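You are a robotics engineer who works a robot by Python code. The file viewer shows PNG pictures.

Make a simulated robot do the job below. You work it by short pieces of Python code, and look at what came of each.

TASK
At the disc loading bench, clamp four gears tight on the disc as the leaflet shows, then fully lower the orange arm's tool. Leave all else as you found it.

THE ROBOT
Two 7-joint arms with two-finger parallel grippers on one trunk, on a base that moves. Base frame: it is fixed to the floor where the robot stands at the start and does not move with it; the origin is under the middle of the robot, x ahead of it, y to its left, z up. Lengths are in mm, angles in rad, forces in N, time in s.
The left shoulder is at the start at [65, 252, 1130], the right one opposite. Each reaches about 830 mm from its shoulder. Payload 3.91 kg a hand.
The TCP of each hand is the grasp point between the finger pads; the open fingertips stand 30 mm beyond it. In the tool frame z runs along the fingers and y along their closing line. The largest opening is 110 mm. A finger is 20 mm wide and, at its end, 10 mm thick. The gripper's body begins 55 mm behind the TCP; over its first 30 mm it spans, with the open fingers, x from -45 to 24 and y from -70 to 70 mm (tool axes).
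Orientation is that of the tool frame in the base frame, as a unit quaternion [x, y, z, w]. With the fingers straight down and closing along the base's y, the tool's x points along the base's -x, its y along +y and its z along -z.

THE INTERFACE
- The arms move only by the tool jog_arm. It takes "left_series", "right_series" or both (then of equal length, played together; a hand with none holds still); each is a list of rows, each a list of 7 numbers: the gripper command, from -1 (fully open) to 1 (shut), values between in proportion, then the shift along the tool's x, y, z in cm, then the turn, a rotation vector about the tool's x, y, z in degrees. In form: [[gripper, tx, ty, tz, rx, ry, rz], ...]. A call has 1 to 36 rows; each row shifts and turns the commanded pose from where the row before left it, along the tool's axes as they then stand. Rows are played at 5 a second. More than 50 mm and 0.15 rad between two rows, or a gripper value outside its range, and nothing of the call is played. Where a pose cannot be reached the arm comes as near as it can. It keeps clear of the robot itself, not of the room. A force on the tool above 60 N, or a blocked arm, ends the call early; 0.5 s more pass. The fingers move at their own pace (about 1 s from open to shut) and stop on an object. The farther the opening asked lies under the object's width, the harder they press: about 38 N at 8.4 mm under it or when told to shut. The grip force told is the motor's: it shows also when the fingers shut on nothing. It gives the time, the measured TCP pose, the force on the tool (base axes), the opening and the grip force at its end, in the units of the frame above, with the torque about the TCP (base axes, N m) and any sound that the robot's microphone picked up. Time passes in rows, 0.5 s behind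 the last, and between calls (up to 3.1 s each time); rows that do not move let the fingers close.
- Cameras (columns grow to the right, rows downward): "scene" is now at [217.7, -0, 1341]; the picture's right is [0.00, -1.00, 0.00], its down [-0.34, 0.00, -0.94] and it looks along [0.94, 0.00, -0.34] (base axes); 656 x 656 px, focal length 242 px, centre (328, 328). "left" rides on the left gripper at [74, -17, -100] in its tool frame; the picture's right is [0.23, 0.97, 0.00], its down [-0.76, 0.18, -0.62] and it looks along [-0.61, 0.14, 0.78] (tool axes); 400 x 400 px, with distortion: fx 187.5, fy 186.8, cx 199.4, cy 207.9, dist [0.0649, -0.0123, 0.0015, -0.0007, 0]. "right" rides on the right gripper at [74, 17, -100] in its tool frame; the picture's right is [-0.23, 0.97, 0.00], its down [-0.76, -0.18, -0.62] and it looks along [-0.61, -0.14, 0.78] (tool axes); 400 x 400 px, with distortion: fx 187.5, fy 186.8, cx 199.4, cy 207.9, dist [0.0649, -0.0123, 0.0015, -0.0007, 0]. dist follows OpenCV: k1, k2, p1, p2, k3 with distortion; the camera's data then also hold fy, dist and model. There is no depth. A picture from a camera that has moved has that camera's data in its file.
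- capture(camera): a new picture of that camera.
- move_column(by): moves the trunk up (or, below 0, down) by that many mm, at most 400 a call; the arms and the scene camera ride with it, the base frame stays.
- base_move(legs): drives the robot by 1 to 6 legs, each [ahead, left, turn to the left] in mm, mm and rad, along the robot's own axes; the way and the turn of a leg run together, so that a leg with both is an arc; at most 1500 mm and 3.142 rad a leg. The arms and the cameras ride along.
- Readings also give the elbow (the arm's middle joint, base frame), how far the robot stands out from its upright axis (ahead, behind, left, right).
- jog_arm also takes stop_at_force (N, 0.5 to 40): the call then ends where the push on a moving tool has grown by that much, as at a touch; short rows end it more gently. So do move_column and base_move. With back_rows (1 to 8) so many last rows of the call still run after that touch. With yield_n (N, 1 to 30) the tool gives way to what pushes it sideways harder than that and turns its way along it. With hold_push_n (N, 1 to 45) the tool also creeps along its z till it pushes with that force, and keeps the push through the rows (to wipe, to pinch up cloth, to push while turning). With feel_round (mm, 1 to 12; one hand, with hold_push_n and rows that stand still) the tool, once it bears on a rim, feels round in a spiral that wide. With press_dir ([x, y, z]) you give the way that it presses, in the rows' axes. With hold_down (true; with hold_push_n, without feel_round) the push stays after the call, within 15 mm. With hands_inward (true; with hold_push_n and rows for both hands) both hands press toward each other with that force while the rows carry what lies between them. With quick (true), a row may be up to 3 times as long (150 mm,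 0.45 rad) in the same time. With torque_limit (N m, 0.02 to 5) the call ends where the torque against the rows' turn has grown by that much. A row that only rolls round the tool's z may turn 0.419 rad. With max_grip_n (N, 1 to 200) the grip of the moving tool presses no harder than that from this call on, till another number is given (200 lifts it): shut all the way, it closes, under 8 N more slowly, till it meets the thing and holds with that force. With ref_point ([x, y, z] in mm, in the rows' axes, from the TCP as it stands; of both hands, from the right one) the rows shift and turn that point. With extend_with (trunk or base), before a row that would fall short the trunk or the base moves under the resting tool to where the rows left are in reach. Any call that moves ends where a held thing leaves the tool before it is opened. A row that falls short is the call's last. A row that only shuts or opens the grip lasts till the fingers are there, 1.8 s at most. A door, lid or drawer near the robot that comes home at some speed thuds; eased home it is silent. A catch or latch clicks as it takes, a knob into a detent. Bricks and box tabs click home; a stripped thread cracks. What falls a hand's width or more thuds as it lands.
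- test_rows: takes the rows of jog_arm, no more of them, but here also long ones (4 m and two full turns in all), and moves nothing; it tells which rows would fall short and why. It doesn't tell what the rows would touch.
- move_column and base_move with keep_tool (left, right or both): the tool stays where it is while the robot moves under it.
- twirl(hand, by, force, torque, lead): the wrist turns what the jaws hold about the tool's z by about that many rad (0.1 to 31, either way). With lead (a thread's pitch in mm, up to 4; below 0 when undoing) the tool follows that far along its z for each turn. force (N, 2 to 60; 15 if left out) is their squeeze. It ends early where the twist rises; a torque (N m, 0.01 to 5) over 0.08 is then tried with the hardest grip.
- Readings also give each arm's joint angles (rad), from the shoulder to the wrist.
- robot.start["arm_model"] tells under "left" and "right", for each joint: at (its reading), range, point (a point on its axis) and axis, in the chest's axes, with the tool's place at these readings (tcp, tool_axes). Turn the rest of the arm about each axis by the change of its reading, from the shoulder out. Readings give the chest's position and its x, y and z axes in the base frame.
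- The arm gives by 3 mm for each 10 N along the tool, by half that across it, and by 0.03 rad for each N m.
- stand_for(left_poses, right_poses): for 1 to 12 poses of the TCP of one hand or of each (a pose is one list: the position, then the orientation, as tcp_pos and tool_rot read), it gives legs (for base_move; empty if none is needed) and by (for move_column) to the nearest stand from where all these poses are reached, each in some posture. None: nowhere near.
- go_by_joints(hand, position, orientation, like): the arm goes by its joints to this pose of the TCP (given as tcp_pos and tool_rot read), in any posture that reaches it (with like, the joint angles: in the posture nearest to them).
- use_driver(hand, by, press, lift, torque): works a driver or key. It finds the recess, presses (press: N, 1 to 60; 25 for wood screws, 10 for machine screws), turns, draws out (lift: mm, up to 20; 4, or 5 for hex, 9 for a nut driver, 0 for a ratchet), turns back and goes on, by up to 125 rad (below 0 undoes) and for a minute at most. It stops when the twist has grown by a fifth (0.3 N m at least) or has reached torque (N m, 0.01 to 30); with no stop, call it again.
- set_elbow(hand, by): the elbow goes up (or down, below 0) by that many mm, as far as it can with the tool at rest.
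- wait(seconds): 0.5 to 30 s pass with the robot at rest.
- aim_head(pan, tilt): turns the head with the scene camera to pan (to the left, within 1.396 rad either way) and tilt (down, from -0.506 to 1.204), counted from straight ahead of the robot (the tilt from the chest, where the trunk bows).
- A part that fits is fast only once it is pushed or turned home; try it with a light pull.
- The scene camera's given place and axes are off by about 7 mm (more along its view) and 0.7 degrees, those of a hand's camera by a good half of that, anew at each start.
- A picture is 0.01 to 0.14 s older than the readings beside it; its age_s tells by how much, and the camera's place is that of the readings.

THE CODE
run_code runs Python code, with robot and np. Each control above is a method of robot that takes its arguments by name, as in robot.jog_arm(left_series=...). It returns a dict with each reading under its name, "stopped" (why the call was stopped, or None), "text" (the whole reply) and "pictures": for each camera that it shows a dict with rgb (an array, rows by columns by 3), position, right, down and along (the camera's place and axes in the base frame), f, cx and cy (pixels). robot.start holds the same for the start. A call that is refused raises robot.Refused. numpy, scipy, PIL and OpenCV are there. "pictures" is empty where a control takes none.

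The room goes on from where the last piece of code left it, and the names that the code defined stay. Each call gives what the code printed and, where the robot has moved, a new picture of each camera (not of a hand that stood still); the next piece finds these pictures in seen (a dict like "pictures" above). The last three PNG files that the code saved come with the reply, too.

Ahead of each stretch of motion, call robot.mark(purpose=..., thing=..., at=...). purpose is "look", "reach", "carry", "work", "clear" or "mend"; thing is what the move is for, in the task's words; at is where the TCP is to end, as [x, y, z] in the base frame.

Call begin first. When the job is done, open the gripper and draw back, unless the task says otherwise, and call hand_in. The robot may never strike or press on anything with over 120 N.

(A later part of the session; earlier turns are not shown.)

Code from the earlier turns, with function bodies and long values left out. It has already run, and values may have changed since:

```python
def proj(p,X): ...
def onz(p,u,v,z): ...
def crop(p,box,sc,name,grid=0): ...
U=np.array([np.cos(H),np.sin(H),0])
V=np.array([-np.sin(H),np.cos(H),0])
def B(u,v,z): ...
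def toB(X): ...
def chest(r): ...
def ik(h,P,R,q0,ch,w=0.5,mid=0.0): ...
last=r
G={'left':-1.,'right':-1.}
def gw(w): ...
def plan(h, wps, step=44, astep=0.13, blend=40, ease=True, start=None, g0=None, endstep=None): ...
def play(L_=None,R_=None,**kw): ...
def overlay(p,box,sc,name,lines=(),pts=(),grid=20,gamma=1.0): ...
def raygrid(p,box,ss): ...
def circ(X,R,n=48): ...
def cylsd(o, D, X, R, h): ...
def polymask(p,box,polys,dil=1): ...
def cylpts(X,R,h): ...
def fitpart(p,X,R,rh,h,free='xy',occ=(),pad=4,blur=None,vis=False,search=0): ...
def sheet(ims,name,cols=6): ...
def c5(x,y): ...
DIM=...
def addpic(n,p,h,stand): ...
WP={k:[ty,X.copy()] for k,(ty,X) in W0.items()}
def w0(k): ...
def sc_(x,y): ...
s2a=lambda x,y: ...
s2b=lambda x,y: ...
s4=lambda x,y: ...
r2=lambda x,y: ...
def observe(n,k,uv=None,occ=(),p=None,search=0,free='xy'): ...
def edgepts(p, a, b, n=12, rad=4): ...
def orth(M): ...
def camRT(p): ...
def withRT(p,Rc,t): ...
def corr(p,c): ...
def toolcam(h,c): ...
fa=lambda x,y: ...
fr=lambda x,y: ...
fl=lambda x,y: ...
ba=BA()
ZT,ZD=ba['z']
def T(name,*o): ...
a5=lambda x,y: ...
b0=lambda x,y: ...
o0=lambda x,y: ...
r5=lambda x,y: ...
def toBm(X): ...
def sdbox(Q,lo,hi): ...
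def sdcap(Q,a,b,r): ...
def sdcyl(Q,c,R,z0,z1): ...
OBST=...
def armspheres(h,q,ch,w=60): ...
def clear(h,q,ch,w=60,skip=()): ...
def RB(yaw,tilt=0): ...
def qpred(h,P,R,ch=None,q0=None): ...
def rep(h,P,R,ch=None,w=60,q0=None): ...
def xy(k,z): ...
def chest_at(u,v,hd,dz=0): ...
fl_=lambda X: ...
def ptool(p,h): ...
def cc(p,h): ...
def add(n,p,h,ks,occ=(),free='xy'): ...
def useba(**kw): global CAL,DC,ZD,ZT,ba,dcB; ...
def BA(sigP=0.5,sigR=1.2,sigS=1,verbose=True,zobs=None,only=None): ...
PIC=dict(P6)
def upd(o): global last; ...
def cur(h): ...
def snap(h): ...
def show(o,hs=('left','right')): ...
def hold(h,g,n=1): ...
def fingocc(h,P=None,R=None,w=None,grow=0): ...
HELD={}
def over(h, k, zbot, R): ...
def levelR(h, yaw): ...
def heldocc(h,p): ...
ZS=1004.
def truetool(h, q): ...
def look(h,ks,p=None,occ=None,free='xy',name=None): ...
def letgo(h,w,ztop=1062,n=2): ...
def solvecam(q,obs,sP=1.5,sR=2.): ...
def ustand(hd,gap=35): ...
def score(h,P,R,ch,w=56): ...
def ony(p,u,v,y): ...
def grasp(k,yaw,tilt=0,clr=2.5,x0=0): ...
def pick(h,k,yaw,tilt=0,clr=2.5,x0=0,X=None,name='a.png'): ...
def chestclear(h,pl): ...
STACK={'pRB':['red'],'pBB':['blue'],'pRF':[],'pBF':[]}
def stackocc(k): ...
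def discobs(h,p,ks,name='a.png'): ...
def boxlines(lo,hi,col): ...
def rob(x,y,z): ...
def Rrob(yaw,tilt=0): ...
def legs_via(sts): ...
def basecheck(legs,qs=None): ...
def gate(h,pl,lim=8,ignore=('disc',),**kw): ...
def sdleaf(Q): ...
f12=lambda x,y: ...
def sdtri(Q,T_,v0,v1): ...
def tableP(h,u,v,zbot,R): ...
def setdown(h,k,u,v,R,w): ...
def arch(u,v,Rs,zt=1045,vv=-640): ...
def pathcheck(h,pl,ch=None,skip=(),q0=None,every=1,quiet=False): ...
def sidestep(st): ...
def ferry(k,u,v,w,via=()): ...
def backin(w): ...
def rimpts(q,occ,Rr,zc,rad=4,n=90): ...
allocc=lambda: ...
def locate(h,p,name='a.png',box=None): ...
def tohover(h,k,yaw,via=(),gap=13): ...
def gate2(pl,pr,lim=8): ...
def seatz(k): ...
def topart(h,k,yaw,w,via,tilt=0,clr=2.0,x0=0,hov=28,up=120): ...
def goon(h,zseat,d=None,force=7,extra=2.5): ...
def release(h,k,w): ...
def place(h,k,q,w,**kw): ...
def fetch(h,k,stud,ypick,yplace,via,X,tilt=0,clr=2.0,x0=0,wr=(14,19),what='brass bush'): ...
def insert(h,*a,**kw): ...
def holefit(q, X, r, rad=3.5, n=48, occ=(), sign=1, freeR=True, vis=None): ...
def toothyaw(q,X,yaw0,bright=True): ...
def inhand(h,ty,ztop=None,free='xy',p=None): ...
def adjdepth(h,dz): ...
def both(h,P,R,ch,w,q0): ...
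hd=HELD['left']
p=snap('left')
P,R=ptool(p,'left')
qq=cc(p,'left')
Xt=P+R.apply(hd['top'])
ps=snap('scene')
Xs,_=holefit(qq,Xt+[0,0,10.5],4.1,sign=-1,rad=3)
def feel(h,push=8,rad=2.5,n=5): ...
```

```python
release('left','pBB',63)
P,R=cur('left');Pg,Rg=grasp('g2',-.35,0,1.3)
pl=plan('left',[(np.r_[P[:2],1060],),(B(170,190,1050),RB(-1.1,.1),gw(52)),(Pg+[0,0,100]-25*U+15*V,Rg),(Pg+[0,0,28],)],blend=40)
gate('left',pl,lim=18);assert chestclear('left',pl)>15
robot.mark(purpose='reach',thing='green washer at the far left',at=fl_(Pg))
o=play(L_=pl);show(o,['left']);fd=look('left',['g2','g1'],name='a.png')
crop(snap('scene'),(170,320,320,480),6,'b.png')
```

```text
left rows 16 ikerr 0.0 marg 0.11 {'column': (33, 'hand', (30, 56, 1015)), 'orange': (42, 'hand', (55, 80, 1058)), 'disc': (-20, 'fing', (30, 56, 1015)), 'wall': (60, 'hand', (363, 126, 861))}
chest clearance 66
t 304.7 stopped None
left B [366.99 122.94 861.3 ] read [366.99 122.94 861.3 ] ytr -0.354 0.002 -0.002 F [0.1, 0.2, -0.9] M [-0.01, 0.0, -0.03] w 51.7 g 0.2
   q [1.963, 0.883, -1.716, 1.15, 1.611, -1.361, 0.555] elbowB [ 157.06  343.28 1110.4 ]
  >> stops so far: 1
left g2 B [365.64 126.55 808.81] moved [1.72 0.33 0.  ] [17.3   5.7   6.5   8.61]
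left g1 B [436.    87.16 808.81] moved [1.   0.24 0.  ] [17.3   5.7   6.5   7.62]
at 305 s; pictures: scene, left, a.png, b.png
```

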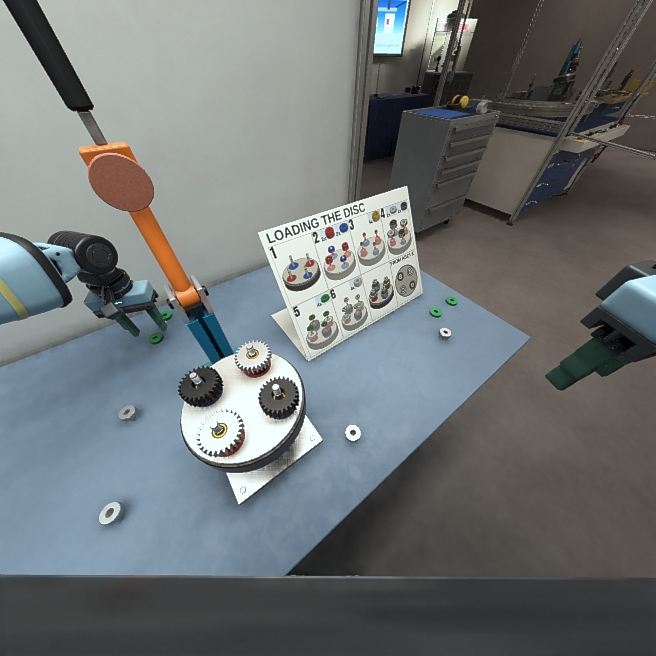

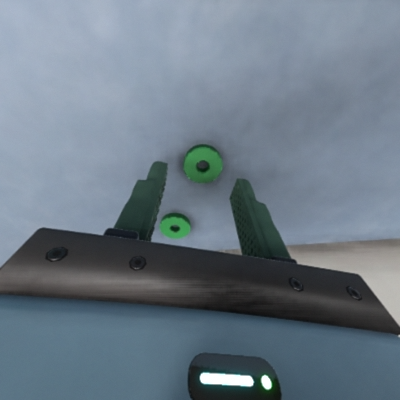

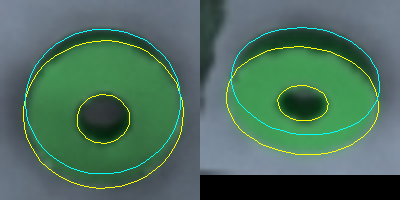

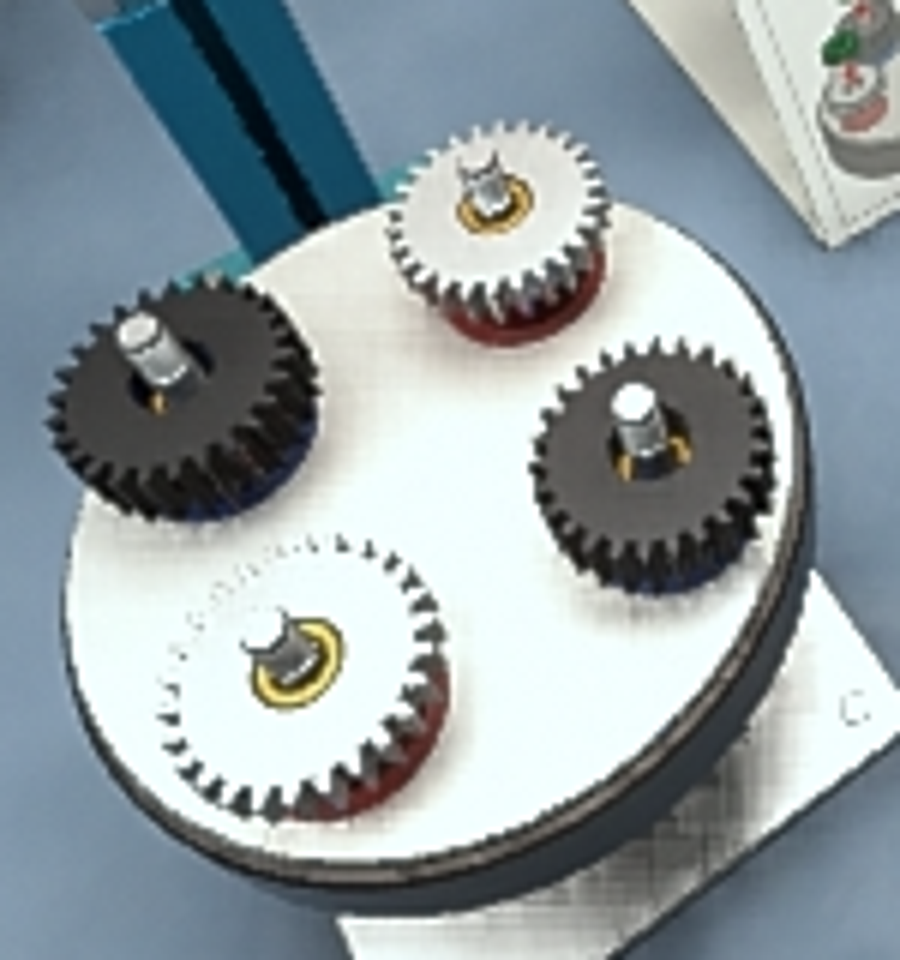

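```python
def tips(h,q):
    occ=heldocc(h,PIC[h])+fingocc(h);N=400;m=polymask(q,(0,0,N,N),occ,dil=5);out={}
    for k in STACK:
        c=proj(q,xy(k,ZS))[0]
        if c.min()<14 or c.max()>385 or m[int(c[1]),int(c[0])] or (xy(k,ZS)-q['position'])@q['along']<40: continue
        try: X,r_=holefit(q,xy(k,ZS),4.1,rad=2.5,sign=-1,n=32)
        except Exception as e: continue
        out[k]=X;print('   tip',k,'off',toB(X)-toB(xy(k,ZS)))
    return out
q=fetch('left','g2','pRB',-.35,-1.25,[B(200,180,1030),B(50,100,1075)],fd['g2'],clr=1.3,wr=(30,36),what='green washer');tp=tips('left',q)
```

```text
t 307.1 stopped None
left B [364.77 126.31 833.1 ] read [364.87 126.29 833.2 ] ytr -0.348 -0.006 -0.001 F [0.3, 0.2, -0.7] M [0.03, -0.02, -0.01] w 32.0 g 37.8
   q [1.946, 0.869, -1.766, 1.131, 1.632, -1.304, 0.555] elbowB [ 157.73  338.33 1105.2 ]
  >> stops so far: 1
left green top in tool [ 0.35  0.07 24.66] [17.3   5.7   6.5  10.15]
tcp [364.97 126.63 833.46] aim [365.64 126.55 833.05]
left rows 19 ikerr 0.0 marg 0.22 {'wall': (59, 'hand', (364, 126, 852)), 'orange': (10, 'fore', (31, -31, 1048)), 'column': (51, 'hand', (31, -31, 1048)), 'disc': (12, 'fing', (31, -31, 1048))}
chest clearance 73
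t 311.3 stopped None
left B [  28.71  -33.57 1046.2 ] read [  28.71  -33.57 1046.2 ] ytr -1.244 -0.004 -0.000 F [0.0, -0.4, 0.0] M [0.01, 0.01, 0.0] w 32.0 g 38.1
   q [2.372, 0.579, -1.618, 1.997, 1.874, -1.583, 0.812] elbowB [ 147.1   251.24 1224.8 ]
  >> stops so far: 1
left green top in tool [ 2.86 -1.65 24.67] [17.3   5.7   6.5  38.73]
before [ 0.35  0.07 24.66]
rim 21 corr [-0.24 -0.47 -0.32  0.16  0.02  0.03] med res 0.15 world [-0.5   0.36 -0.04]
circle [  32.67   51.17 1004.  ] r 4.29 n 32 med 0.02
   tip pBB off [0.63 0.82 0.  ]
circle [ -50.27  -30.96 1004.  ] r 4.31 n 32 med 0.02
   tip pBF off [-0.34 -0.2   0.  ]
at 311 s; pictures: scene, left, c.png, b.png, a.png
```

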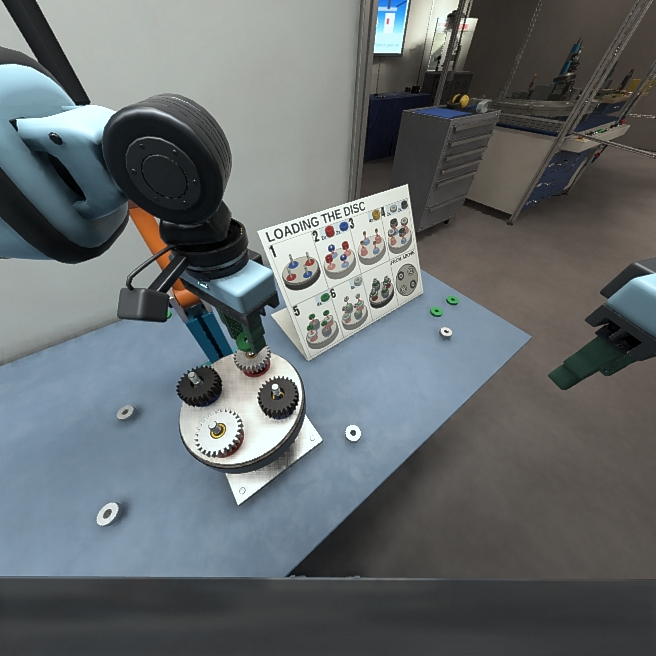

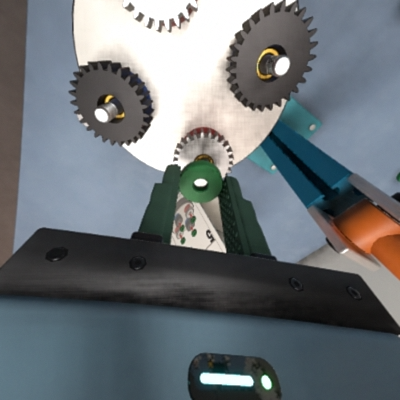

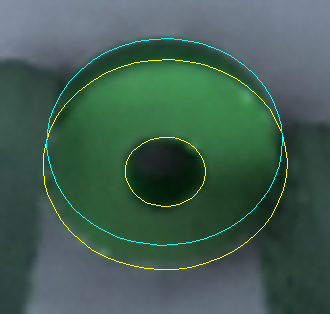

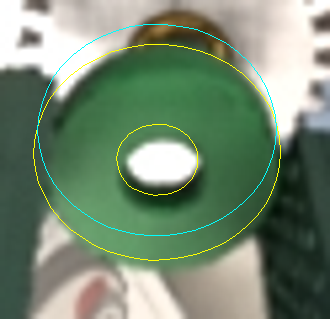

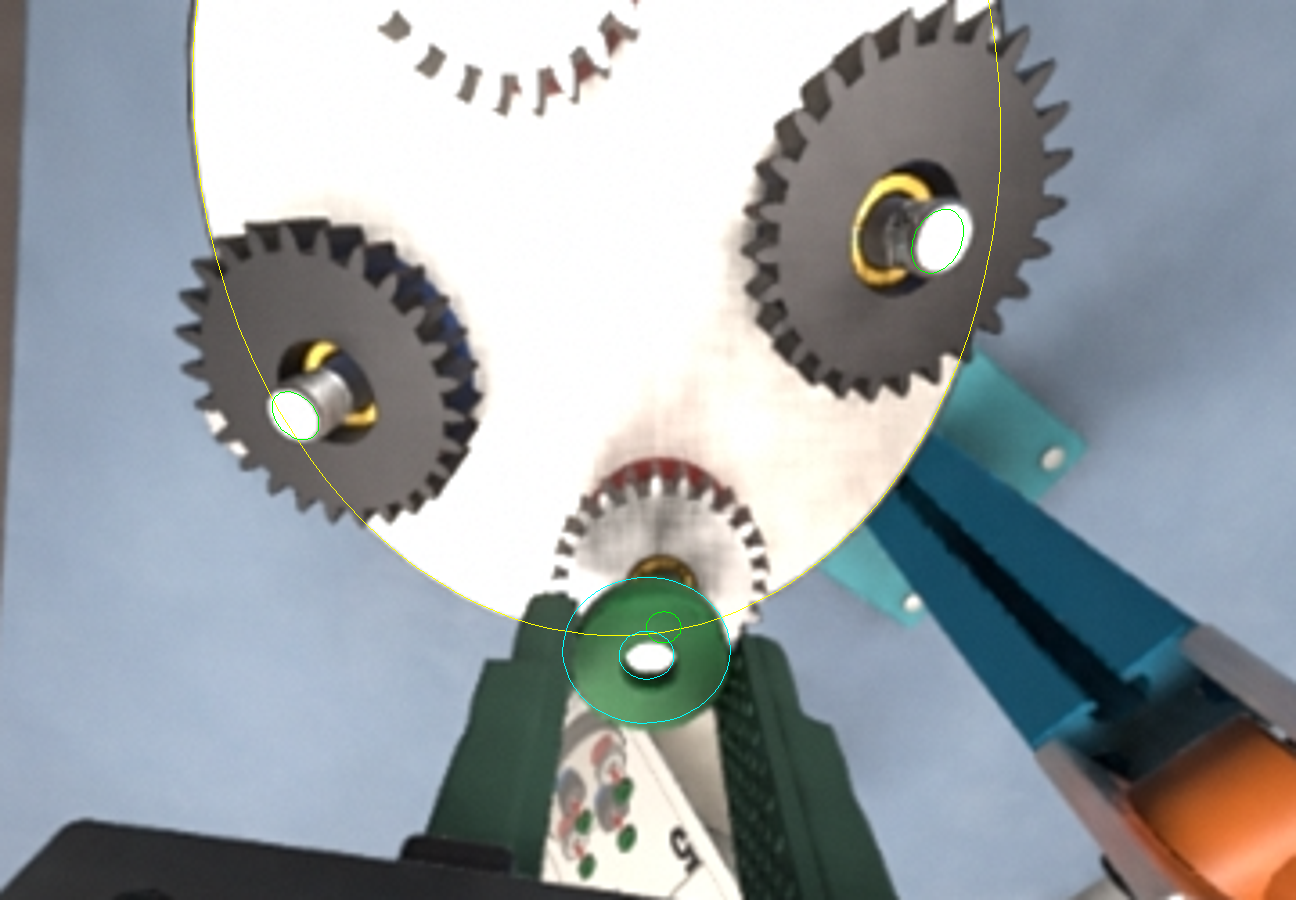

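```python
HELD['left']['top']=np.array([.35,.07,24.66])
def sddisc(Q,c,ax,R,t):
    ax=np.array(ax,float);ax/=np.linalg.norm(ax);d=Q-c;z=d@ax;r_=np.linalg.norm(d-z[:,None]*ax,axis=1);D_=np.stack([r_-R,np.abs(z)-t],-1);return np.linalg.norm(np.maximum(D_,0),axis=1)+np.minimum(D_.max(1),0)
cS12=ba['cams']['S12']
overlay(cS12,(420,0,560,220),5,'a.png',[([B(140,8,1203),B(160,8,1032),B(230.8,6.7,1249.9)],'lime')])
OBST['orange']=lambda Q:np.minimum.reduce([sdcap(Q,(160,8,1032),(218,8,1185),14),sdbox(Q,(185,-20,1155),(280,36,1225)),sdcap(Q,(160,8,1197),(220,8,1178),20),sddisc(Q,np.array([143,8,1202.]),(-.95,0,.3),31,5),sdcap(Q,(225,8,1220),(265,8,1350),14)])
P,R=cur('left');qj=np.array(last['left_joint angles'])
for dz in(0,15,32):
    qq,e=ik('left',P+[0,0,-dz]+3*U+2*V,R,qj,chest(last),1,.1);print(dz,clear('left',qq,chest(last),32))
p=PIC['left'];P,R=ptool(p,'left');Xt=P+R.apply(HELD['left']['top'])
overlay(cc(p,'left'),(165,150,235,215),9,'b.png',[(circ(Xt,5.7),'cyan'),(circ(Xt,17.3),'cyan')],grid=0)
```

```text
0 {'column': (49, 'hand'), 'orange': (14, 'fore'), 'disc': (11, 'fing')}
15 {'column': (38, 'hand'), 'orange': (10, 'fore'), 'disc': (-4, 'fing')}
32 {'column': (29, 'hand'), 'orange': (6, 'fore'), 'disc': (-21, 'fing')}
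at 311 s; pictures: a.png, b.png
```

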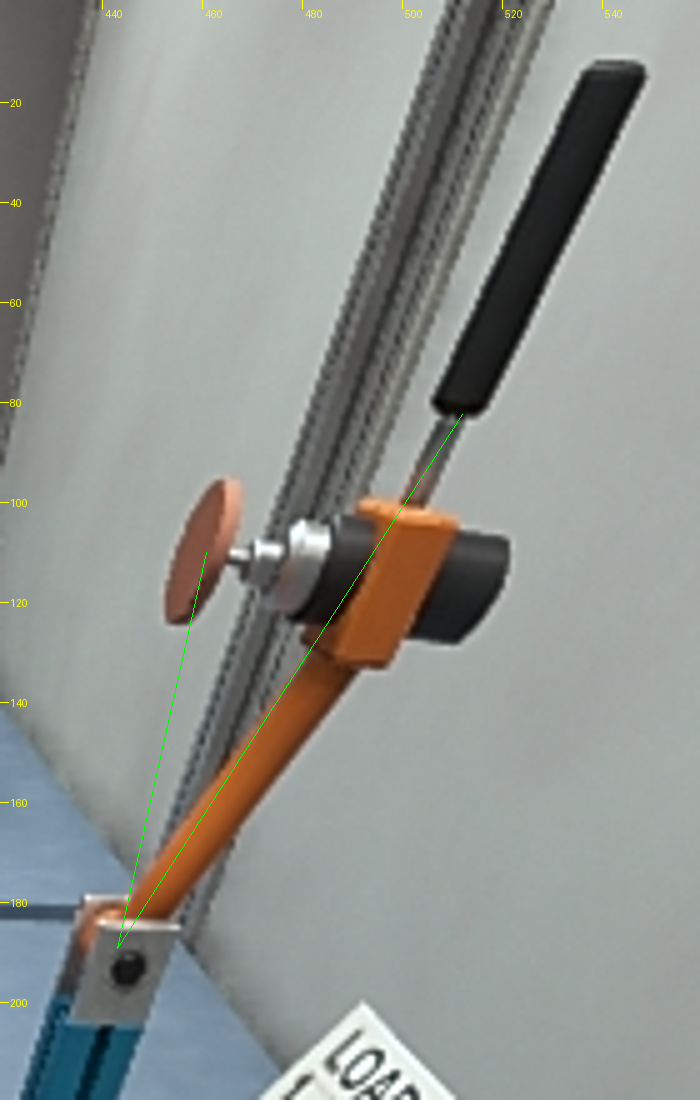

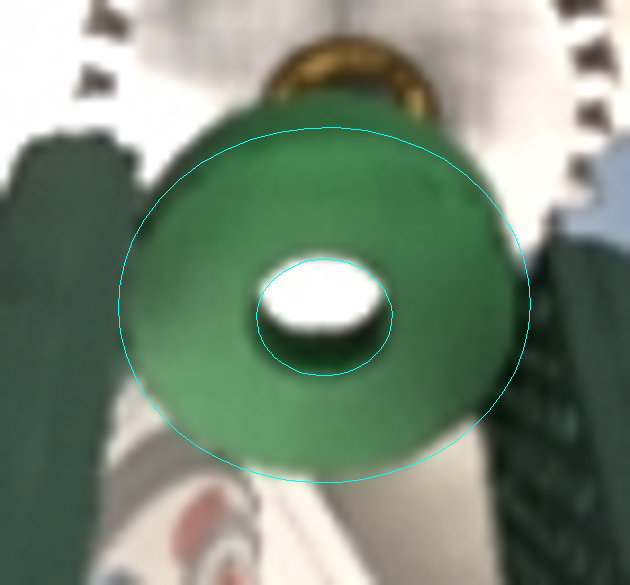

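```python
HELD['left']['top']=np.array([.7,.07,24.66])
o,zb=insert('left','pRB',seatz('pRB'),q,force=6,dxy=(.1*U+.3*V)[:2])
```

```text
shift [ 2.74  1.56 -7.31] turn [-2.15 -0.84 -0.  ]
t 313.4 stopped stopped in row 7 (left hand): the force on the tool changed by as much as was asked; the commanded pose now lies on the row's line, as far along as the tool got
left B [  31.55  -31.47 1017.8 ] read [  31.55  -31.47 1017.8 ] ytr -1.244 -0.003 0.001 F [1.0, -0.4, 0.8] M [0.01, -0.04, -0.03] w 32.0 g 37.9
   q [2.321, 0.595, -1.642, 2.023, 1.812, -1.55, 0.817] elbowB [ 151.83  252.45 1209.5 ]
  >> stops so far: 1
  >> stopped in row 7 (left hand): the force on the tool changed by as much as was asked; the commanded pose now lies on the row's line, as far along as the tool got
bottom at [ 31.42 -30.71 986.64] seat 982.021499940974
at 313 s; pictures: scene, left
```

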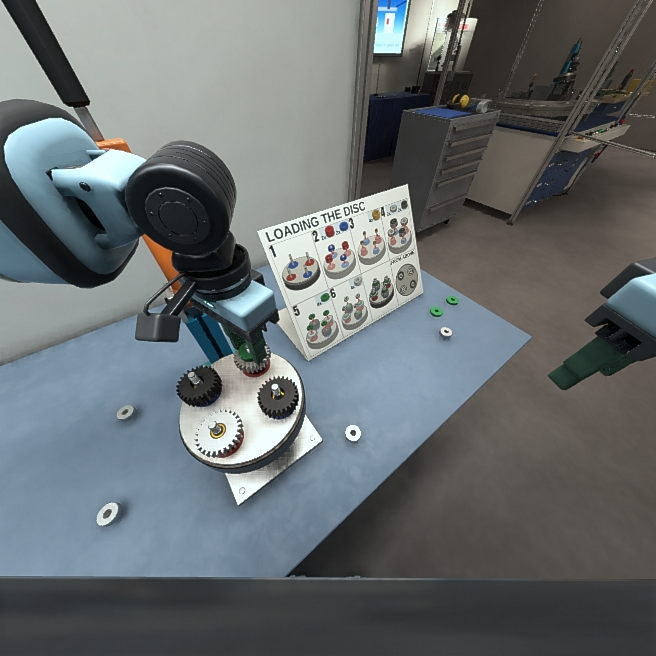

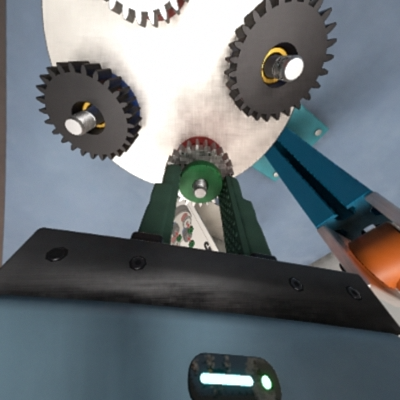

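```python
import inspect
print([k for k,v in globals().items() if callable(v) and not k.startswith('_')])
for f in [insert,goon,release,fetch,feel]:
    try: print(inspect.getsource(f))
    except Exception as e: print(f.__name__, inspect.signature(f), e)
print(HELD)
print({k:(v[0],np.round(toB(v[1]),1)) for k,v in WP.items()})
print(STACK, DIM)
```

```text
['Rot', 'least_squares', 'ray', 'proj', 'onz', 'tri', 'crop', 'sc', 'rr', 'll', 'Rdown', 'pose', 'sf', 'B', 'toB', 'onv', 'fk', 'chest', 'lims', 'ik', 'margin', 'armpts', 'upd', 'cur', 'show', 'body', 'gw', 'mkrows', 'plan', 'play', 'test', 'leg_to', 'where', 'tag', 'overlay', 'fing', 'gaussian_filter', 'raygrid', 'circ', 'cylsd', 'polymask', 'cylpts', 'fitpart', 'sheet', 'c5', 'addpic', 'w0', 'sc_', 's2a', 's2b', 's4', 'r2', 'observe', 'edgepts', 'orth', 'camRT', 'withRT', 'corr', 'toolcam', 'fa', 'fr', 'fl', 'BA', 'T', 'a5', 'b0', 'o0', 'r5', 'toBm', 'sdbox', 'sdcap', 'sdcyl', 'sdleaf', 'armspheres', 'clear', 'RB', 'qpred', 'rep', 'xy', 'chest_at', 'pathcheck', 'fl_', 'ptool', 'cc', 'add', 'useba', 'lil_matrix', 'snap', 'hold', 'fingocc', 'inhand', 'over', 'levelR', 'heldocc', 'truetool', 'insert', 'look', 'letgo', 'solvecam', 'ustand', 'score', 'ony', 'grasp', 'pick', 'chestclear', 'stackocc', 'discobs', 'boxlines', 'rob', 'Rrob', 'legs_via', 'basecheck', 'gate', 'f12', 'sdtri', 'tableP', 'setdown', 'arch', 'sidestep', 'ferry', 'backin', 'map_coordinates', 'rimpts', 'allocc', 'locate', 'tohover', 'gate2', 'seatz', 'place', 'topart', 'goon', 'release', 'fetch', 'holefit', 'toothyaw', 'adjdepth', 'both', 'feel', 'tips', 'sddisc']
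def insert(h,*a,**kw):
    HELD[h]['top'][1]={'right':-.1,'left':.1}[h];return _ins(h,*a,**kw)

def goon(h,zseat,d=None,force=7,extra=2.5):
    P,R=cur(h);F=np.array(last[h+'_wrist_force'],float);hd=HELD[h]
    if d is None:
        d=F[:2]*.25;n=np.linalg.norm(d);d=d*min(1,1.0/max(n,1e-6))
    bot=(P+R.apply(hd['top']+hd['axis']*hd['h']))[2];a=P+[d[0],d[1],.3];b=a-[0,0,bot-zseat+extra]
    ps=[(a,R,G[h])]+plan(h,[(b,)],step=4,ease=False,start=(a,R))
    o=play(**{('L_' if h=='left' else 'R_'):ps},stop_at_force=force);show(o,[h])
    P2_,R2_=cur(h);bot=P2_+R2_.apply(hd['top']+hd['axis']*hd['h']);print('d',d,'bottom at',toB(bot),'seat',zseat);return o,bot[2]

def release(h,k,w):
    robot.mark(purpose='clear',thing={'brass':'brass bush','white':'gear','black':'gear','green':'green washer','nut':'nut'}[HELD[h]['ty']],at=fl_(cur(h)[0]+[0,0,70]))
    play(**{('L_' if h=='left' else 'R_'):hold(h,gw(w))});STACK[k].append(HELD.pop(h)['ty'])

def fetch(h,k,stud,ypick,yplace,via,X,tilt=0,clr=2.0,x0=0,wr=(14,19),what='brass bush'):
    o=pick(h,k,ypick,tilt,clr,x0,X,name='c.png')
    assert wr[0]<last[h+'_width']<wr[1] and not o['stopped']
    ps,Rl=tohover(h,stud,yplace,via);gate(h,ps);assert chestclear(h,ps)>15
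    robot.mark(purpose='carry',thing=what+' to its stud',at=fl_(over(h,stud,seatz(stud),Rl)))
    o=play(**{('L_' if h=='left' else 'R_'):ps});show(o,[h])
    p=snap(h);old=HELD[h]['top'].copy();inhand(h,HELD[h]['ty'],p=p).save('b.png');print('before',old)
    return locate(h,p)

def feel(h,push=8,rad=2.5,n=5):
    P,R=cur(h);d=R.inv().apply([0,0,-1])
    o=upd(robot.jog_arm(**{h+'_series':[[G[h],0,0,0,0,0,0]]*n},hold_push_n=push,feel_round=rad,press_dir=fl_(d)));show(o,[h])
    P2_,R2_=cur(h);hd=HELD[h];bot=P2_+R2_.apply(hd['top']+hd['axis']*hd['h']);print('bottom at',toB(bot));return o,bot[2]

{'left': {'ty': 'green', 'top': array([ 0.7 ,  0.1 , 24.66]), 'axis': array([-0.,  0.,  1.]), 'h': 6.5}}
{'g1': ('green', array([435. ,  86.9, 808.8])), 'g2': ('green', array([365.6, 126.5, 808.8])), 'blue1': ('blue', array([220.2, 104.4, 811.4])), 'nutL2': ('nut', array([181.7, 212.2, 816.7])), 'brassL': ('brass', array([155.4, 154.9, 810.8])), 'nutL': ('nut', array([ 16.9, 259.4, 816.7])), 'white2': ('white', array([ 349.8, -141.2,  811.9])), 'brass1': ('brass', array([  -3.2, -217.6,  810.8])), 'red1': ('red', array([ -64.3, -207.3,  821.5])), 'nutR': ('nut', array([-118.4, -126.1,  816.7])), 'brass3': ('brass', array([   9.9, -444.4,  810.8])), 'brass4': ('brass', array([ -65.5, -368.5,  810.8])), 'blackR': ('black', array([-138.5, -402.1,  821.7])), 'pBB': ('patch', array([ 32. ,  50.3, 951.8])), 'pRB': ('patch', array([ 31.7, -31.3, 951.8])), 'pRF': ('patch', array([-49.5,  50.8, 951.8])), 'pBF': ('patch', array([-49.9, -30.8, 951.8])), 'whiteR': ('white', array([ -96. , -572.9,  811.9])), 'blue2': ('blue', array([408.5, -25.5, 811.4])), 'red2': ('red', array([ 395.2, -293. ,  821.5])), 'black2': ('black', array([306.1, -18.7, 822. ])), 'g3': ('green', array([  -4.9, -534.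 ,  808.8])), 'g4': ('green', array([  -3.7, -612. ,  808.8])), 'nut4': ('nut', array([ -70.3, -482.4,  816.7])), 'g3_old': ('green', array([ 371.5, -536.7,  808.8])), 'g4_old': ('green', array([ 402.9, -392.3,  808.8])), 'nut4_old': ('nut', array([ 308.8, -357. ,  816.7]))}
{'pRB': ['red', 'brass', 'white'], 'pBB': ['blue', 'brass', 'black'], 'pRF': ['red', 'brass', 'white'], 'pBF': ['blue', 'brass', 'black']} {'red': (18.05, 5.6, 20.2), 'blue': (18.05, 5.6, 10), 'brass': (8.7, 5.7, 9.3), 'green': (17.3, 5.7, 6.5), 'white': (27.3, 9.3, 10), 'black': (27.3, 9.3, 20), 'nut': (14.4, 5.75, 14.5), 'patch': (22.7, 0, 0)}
at 313 s; pictures: none, as the robot has not moved
```

```python
p=snap('left'); ps_=snap('scene')
from PIL import Image
Image.fromarray(p['rgb']).resize((1000,1000),Image.LANCZOS).save('a.png')
Image.fromarray(ps_['rgb']).resize((1312,1312),Image.LANCZOS).save('b.png')
```

```text
at 313 s; pictures: a.png, b.png
```

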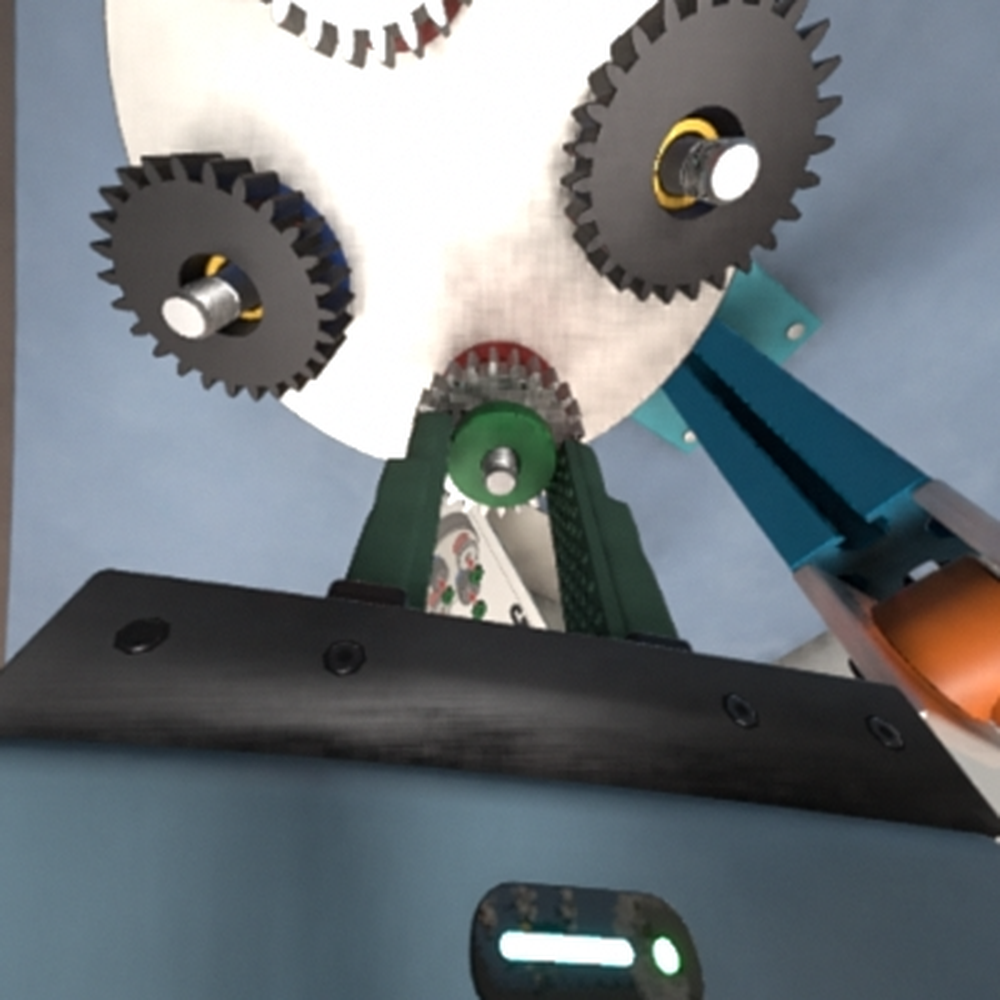

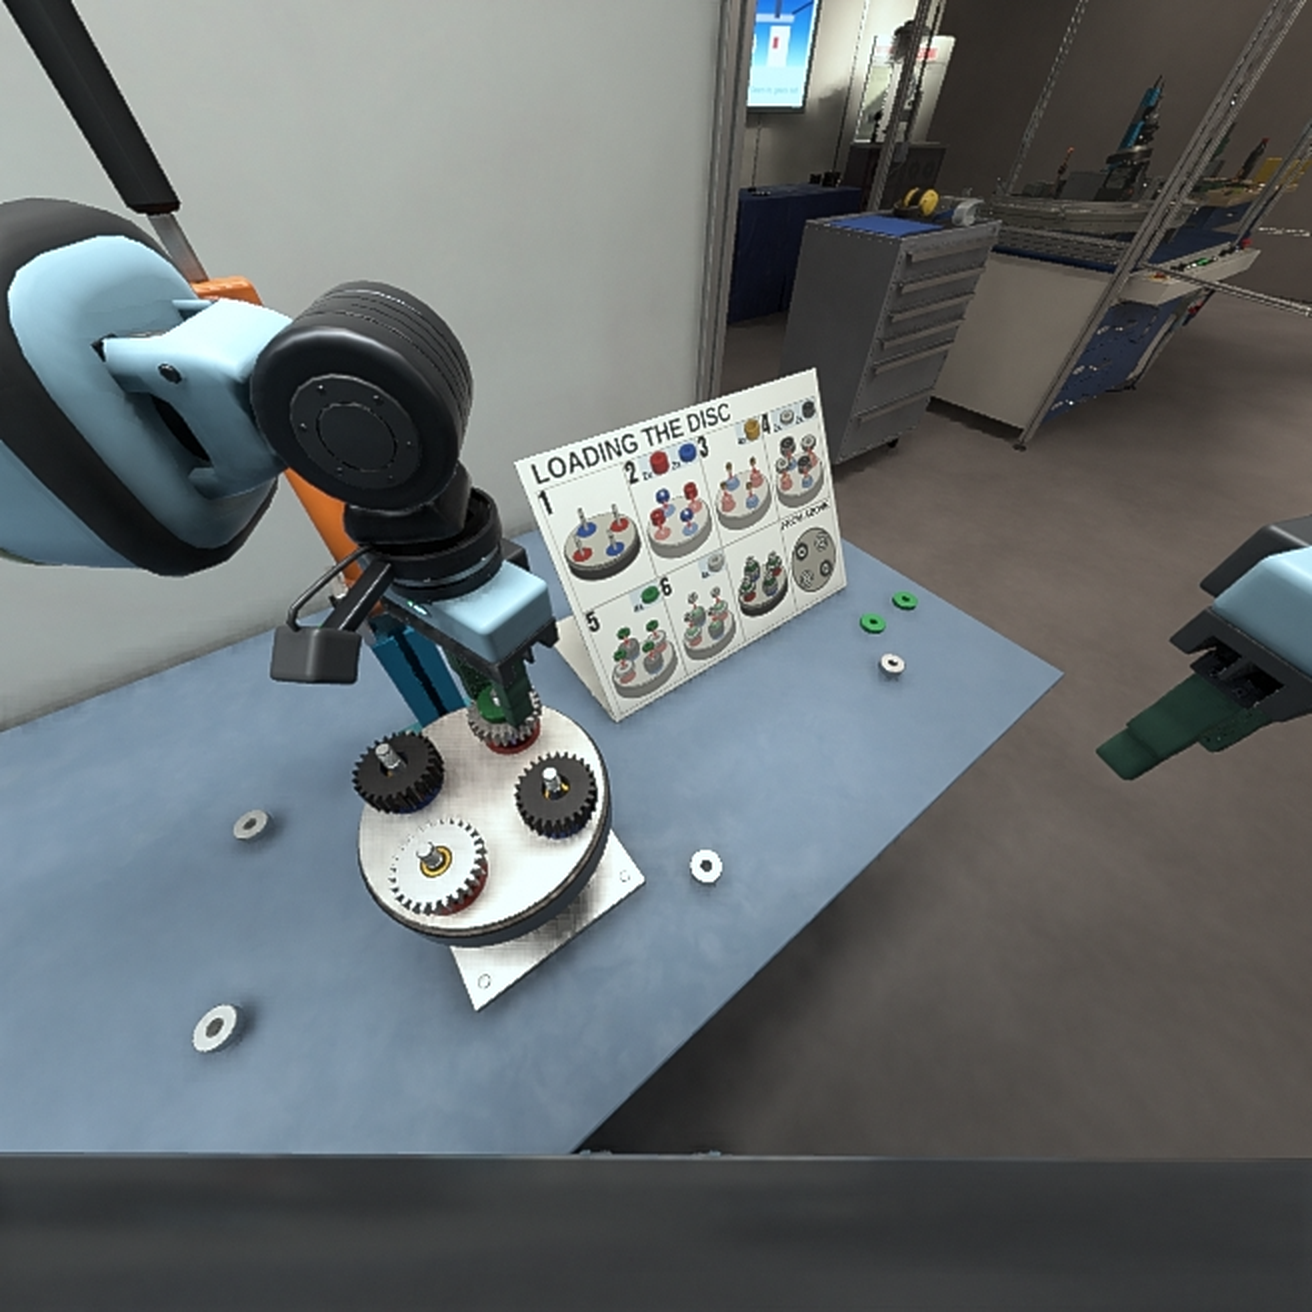

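```python
crop(p,(160,125,240,215),10,'a.png')
crop(ps_,(220,325,290,390),14,'b.png')
```

```text
at 313 s; pictures: a.png, b.png
```

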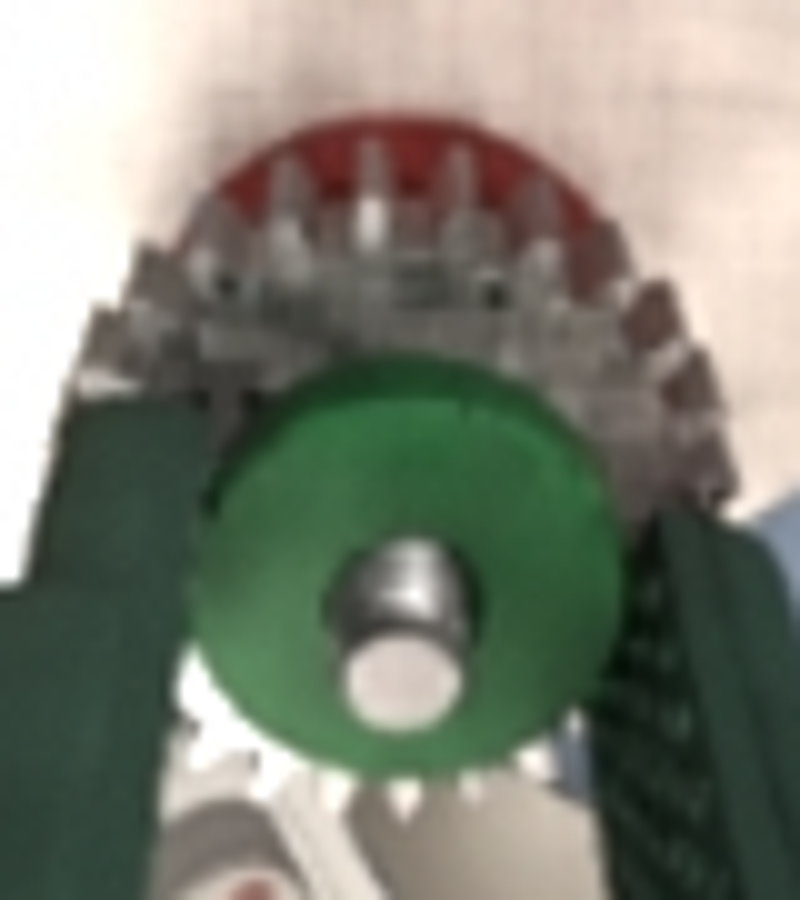

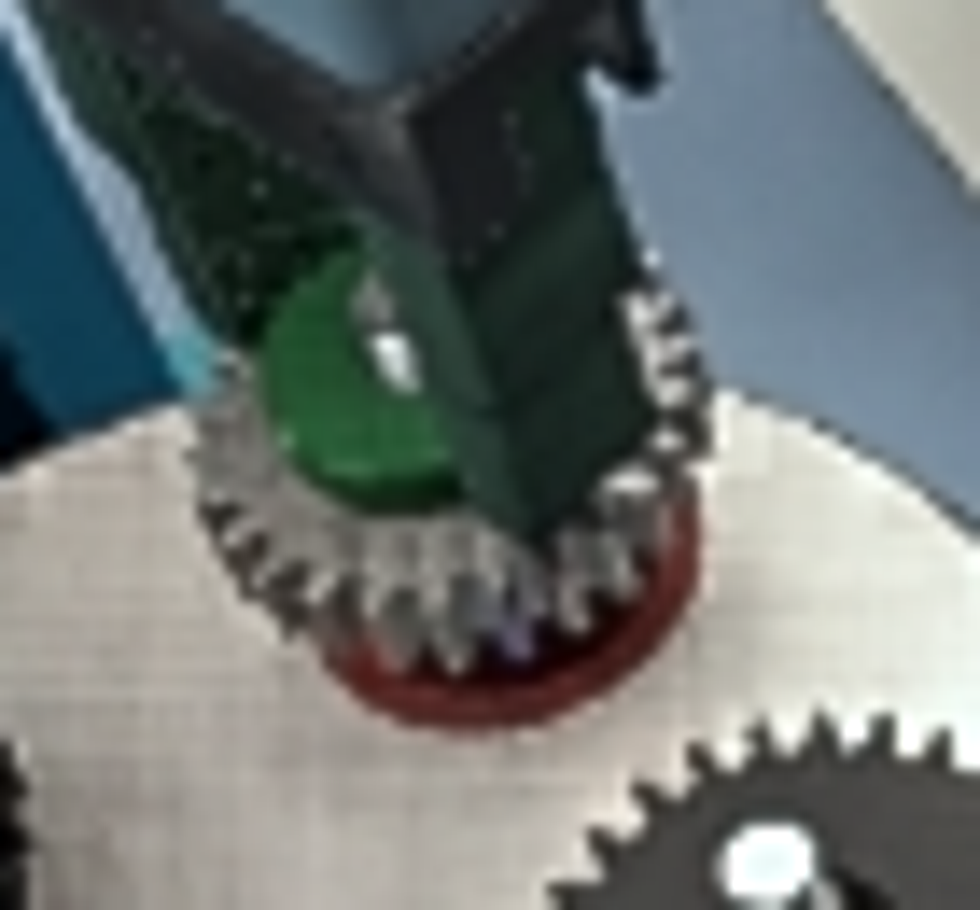

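```python
robot.mark(purpose='carry',thing='green washer to its stud',at=fl_(cur('left')[0]-[0,0,4]))
print(last['left_wrist_force'],last['left_moment'])
o,zb=goon('left',seatz('pRB'),force=8,extra=2)
p=snap('left');crop(p,(160,125,240,215),10,'a.png')
```

```text
[1.0, -0.4, 0.8] [0.01, -0.04, -0.03]
t 314.7 stopped stopped in row 3 (left hand): the force on the tool changed by as much as was asked; the commanded pose now lies on the row's line, as far along as the tool got
left B [  32.8   -31.   1018.27] read [  32.53  -31.01 1017.9 ] ytr -1.246 -0.005 0.002 F [-2.8, 0.8, 0.3] M [0.0, 0.09, 0.02] w 32.0 g 37.7
   q [2.318, 0.593, -1.641, 2.019, 1.812, -1.553, 0.813] elbowB [ 151.39  252.21 1208.2 ]
  >> stops so far: 1
  >> stopped in row 3 (left hand): the force on the tool changed by as much as was asked; the commanded pose now lies on the row's line, as far along as the tool got
d [ 0.25 -0.1 ] bottom at [ 32.71 -30.16 987.11] seat 982.021499940974
at 315 s; pictures: scene, a.png
```

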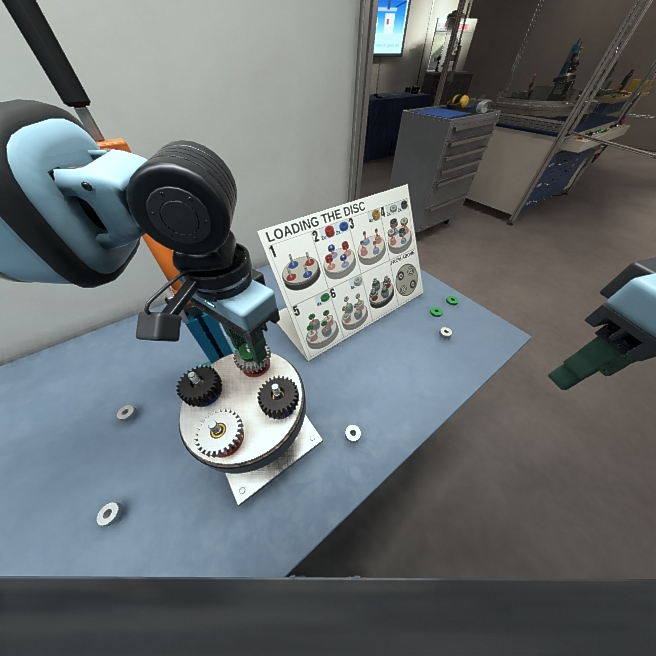

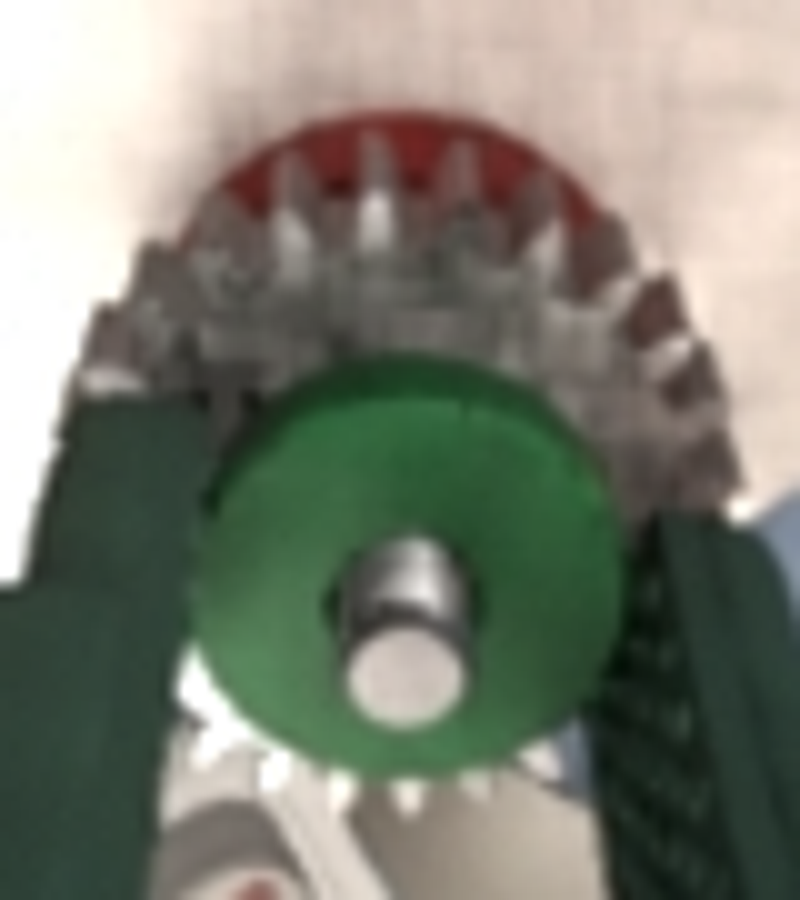

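```python
q=locate('left',p,name='c.png')
def pz(u,v,z): return toB(onz(q,160+u/10-.5,125+v/10-.5,z))
for z in (980,982,984,987):
    a=np.array([pz(*t,z) for t in [(375,198),(288,228),(547,228),(408,818),(340,812),(268,790),(478,800),(553,777),(193,758)]])
    print(z,np.round(np.linalg.norm(a[:,:2]-toB(xy('pRB',0))[:2],axis=1),1))
print('tip',pz(407,677,1004),'hole',[pz(403,600,z) for z in(988.5,991,993.5)])
Pt,Rt=truetool('left',q);print(toB(Pt))
ls=[(circ(xy('pRB',982),27.3),'red'),(circ(xy('pRB',972),27.3),'orange'),(circ(xy('pRB',ZD),18),'yellow'),(circ(xy('pRB',993.5),17.3),'cyan'),(circ(xy('pRB',987),17.3),'blue'),(circ(xy('pRB',1004),4.1),'lime')]
overlay(q,(160,125,240,215),11,'a.png',ls,grid=0)
```

```text
rim 19 corr [-0.39 -0.15 -0.26  0.09  0.    0.02] med res 0.12 world [-0.48  0.03  0.1 ]
980 [25.6 24.8 25.7 31.8 31.5 30.9 30.6 30.5 31. ]
982 [26.3 25.4 26.3 30.2 30.  29.4 29.1 29.1 29.7]
984 [27.  26.1 26.9 28.7 28.5 28.  27.6 27.7 28.4]
987 [28.1 27.1 27.9 26.4 26.2 25.9 25.3 25.6 26.5]
tip [  32.18  -31.41 1004.  ] hole [array([ 33.6 , -33.97, 988.5 ]), array([ 32.78, -32.7 , 991.  ]), array([ 31.97, -31.43, 993.5 ])]
[  32.52  -31.56 1018.94]
at 315 s; pictures: c.png, a.png
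```

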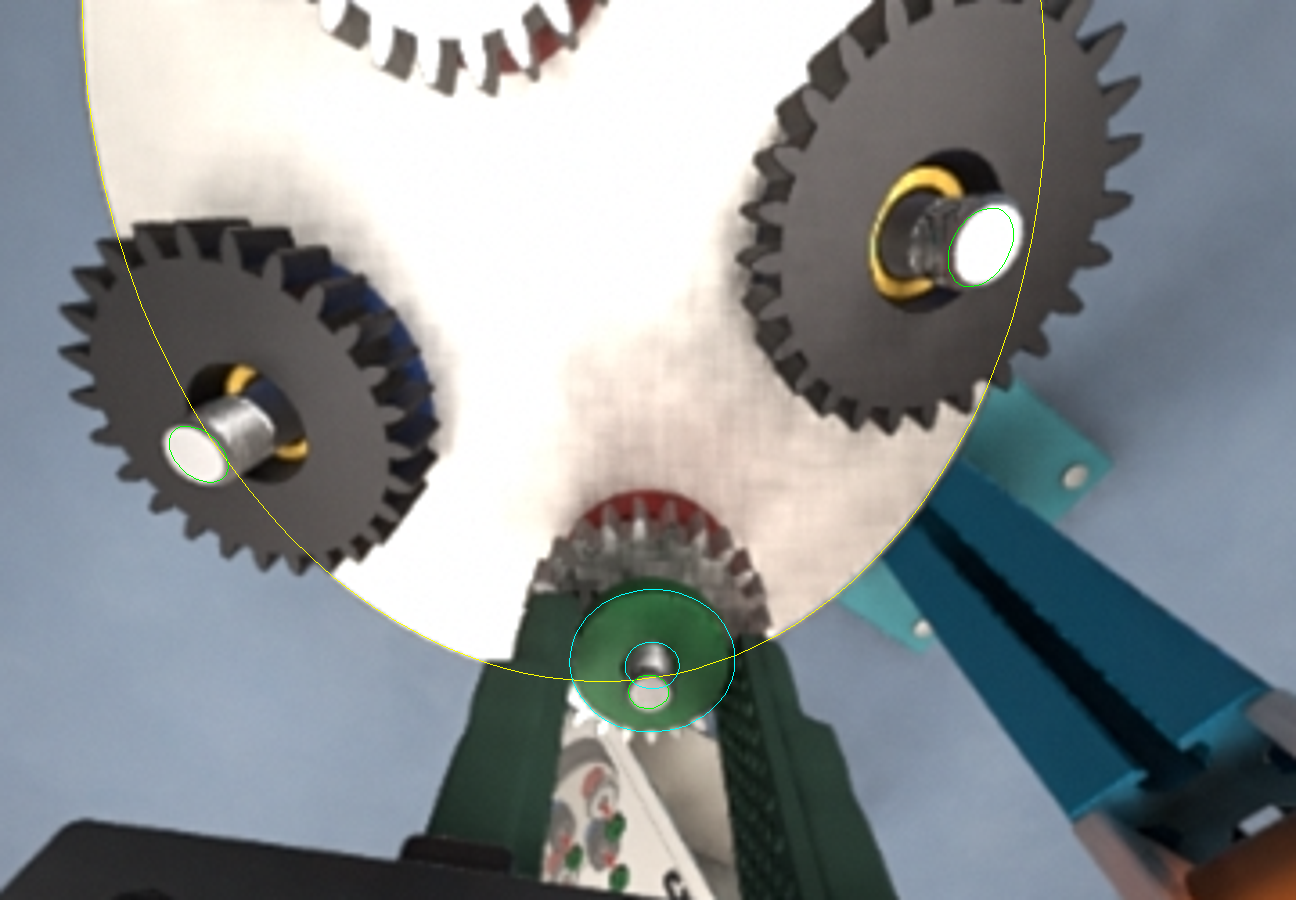

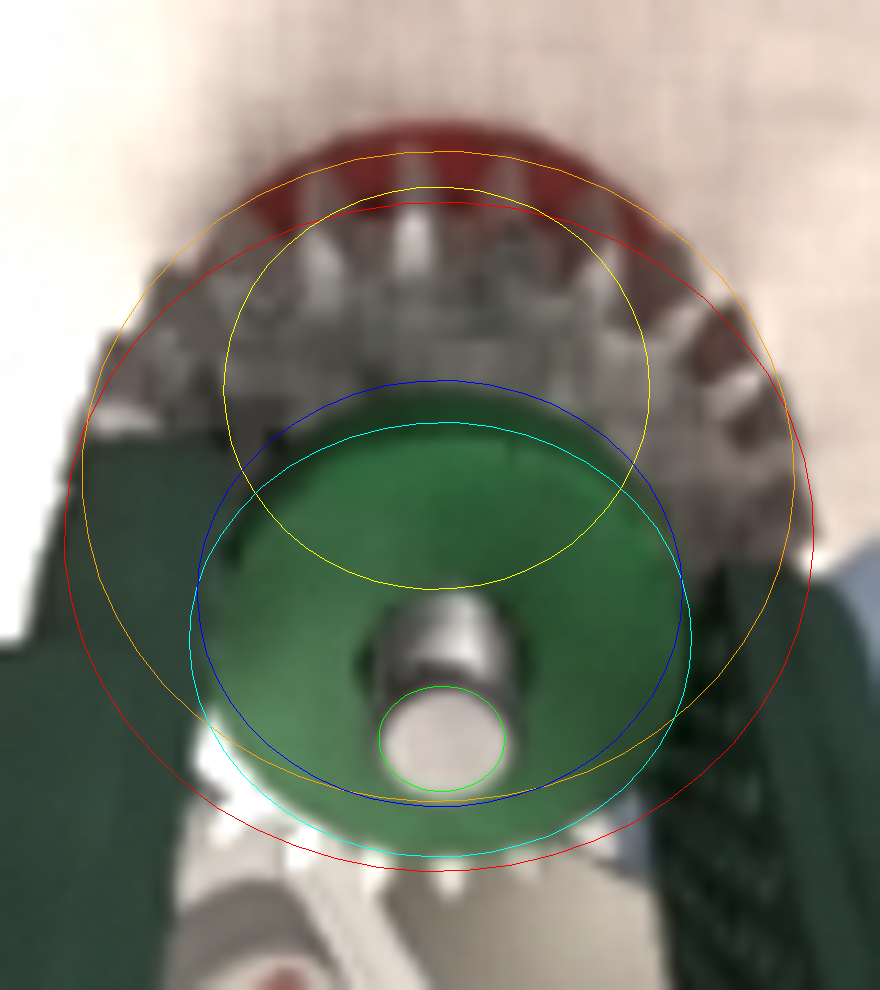

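```python
for k,nm in (('pBF','a.png'),('pBB','b.png')):
    c=proj(q,xy(k,990))[0];b=tuple(int(x) for x in (c[0]-32,c[1]-32,c[0]+32,c[1]+32))
    ls=[(circ(xy(k,984),9.3),'red'),(circ(xy(k,987),5.3),'cyan'),(circ(xy(k,1004),4.1),'lime'),(circ(xy(k,971),8.7),'yellow')]
    overlay(q,b,15,nm,ls,grid=0,gamma=.7)
print(toB(q['position']))
```

```text
[  -8.26   31.02 1116.78]
at 315 s; pictures: a.png, b.png
```

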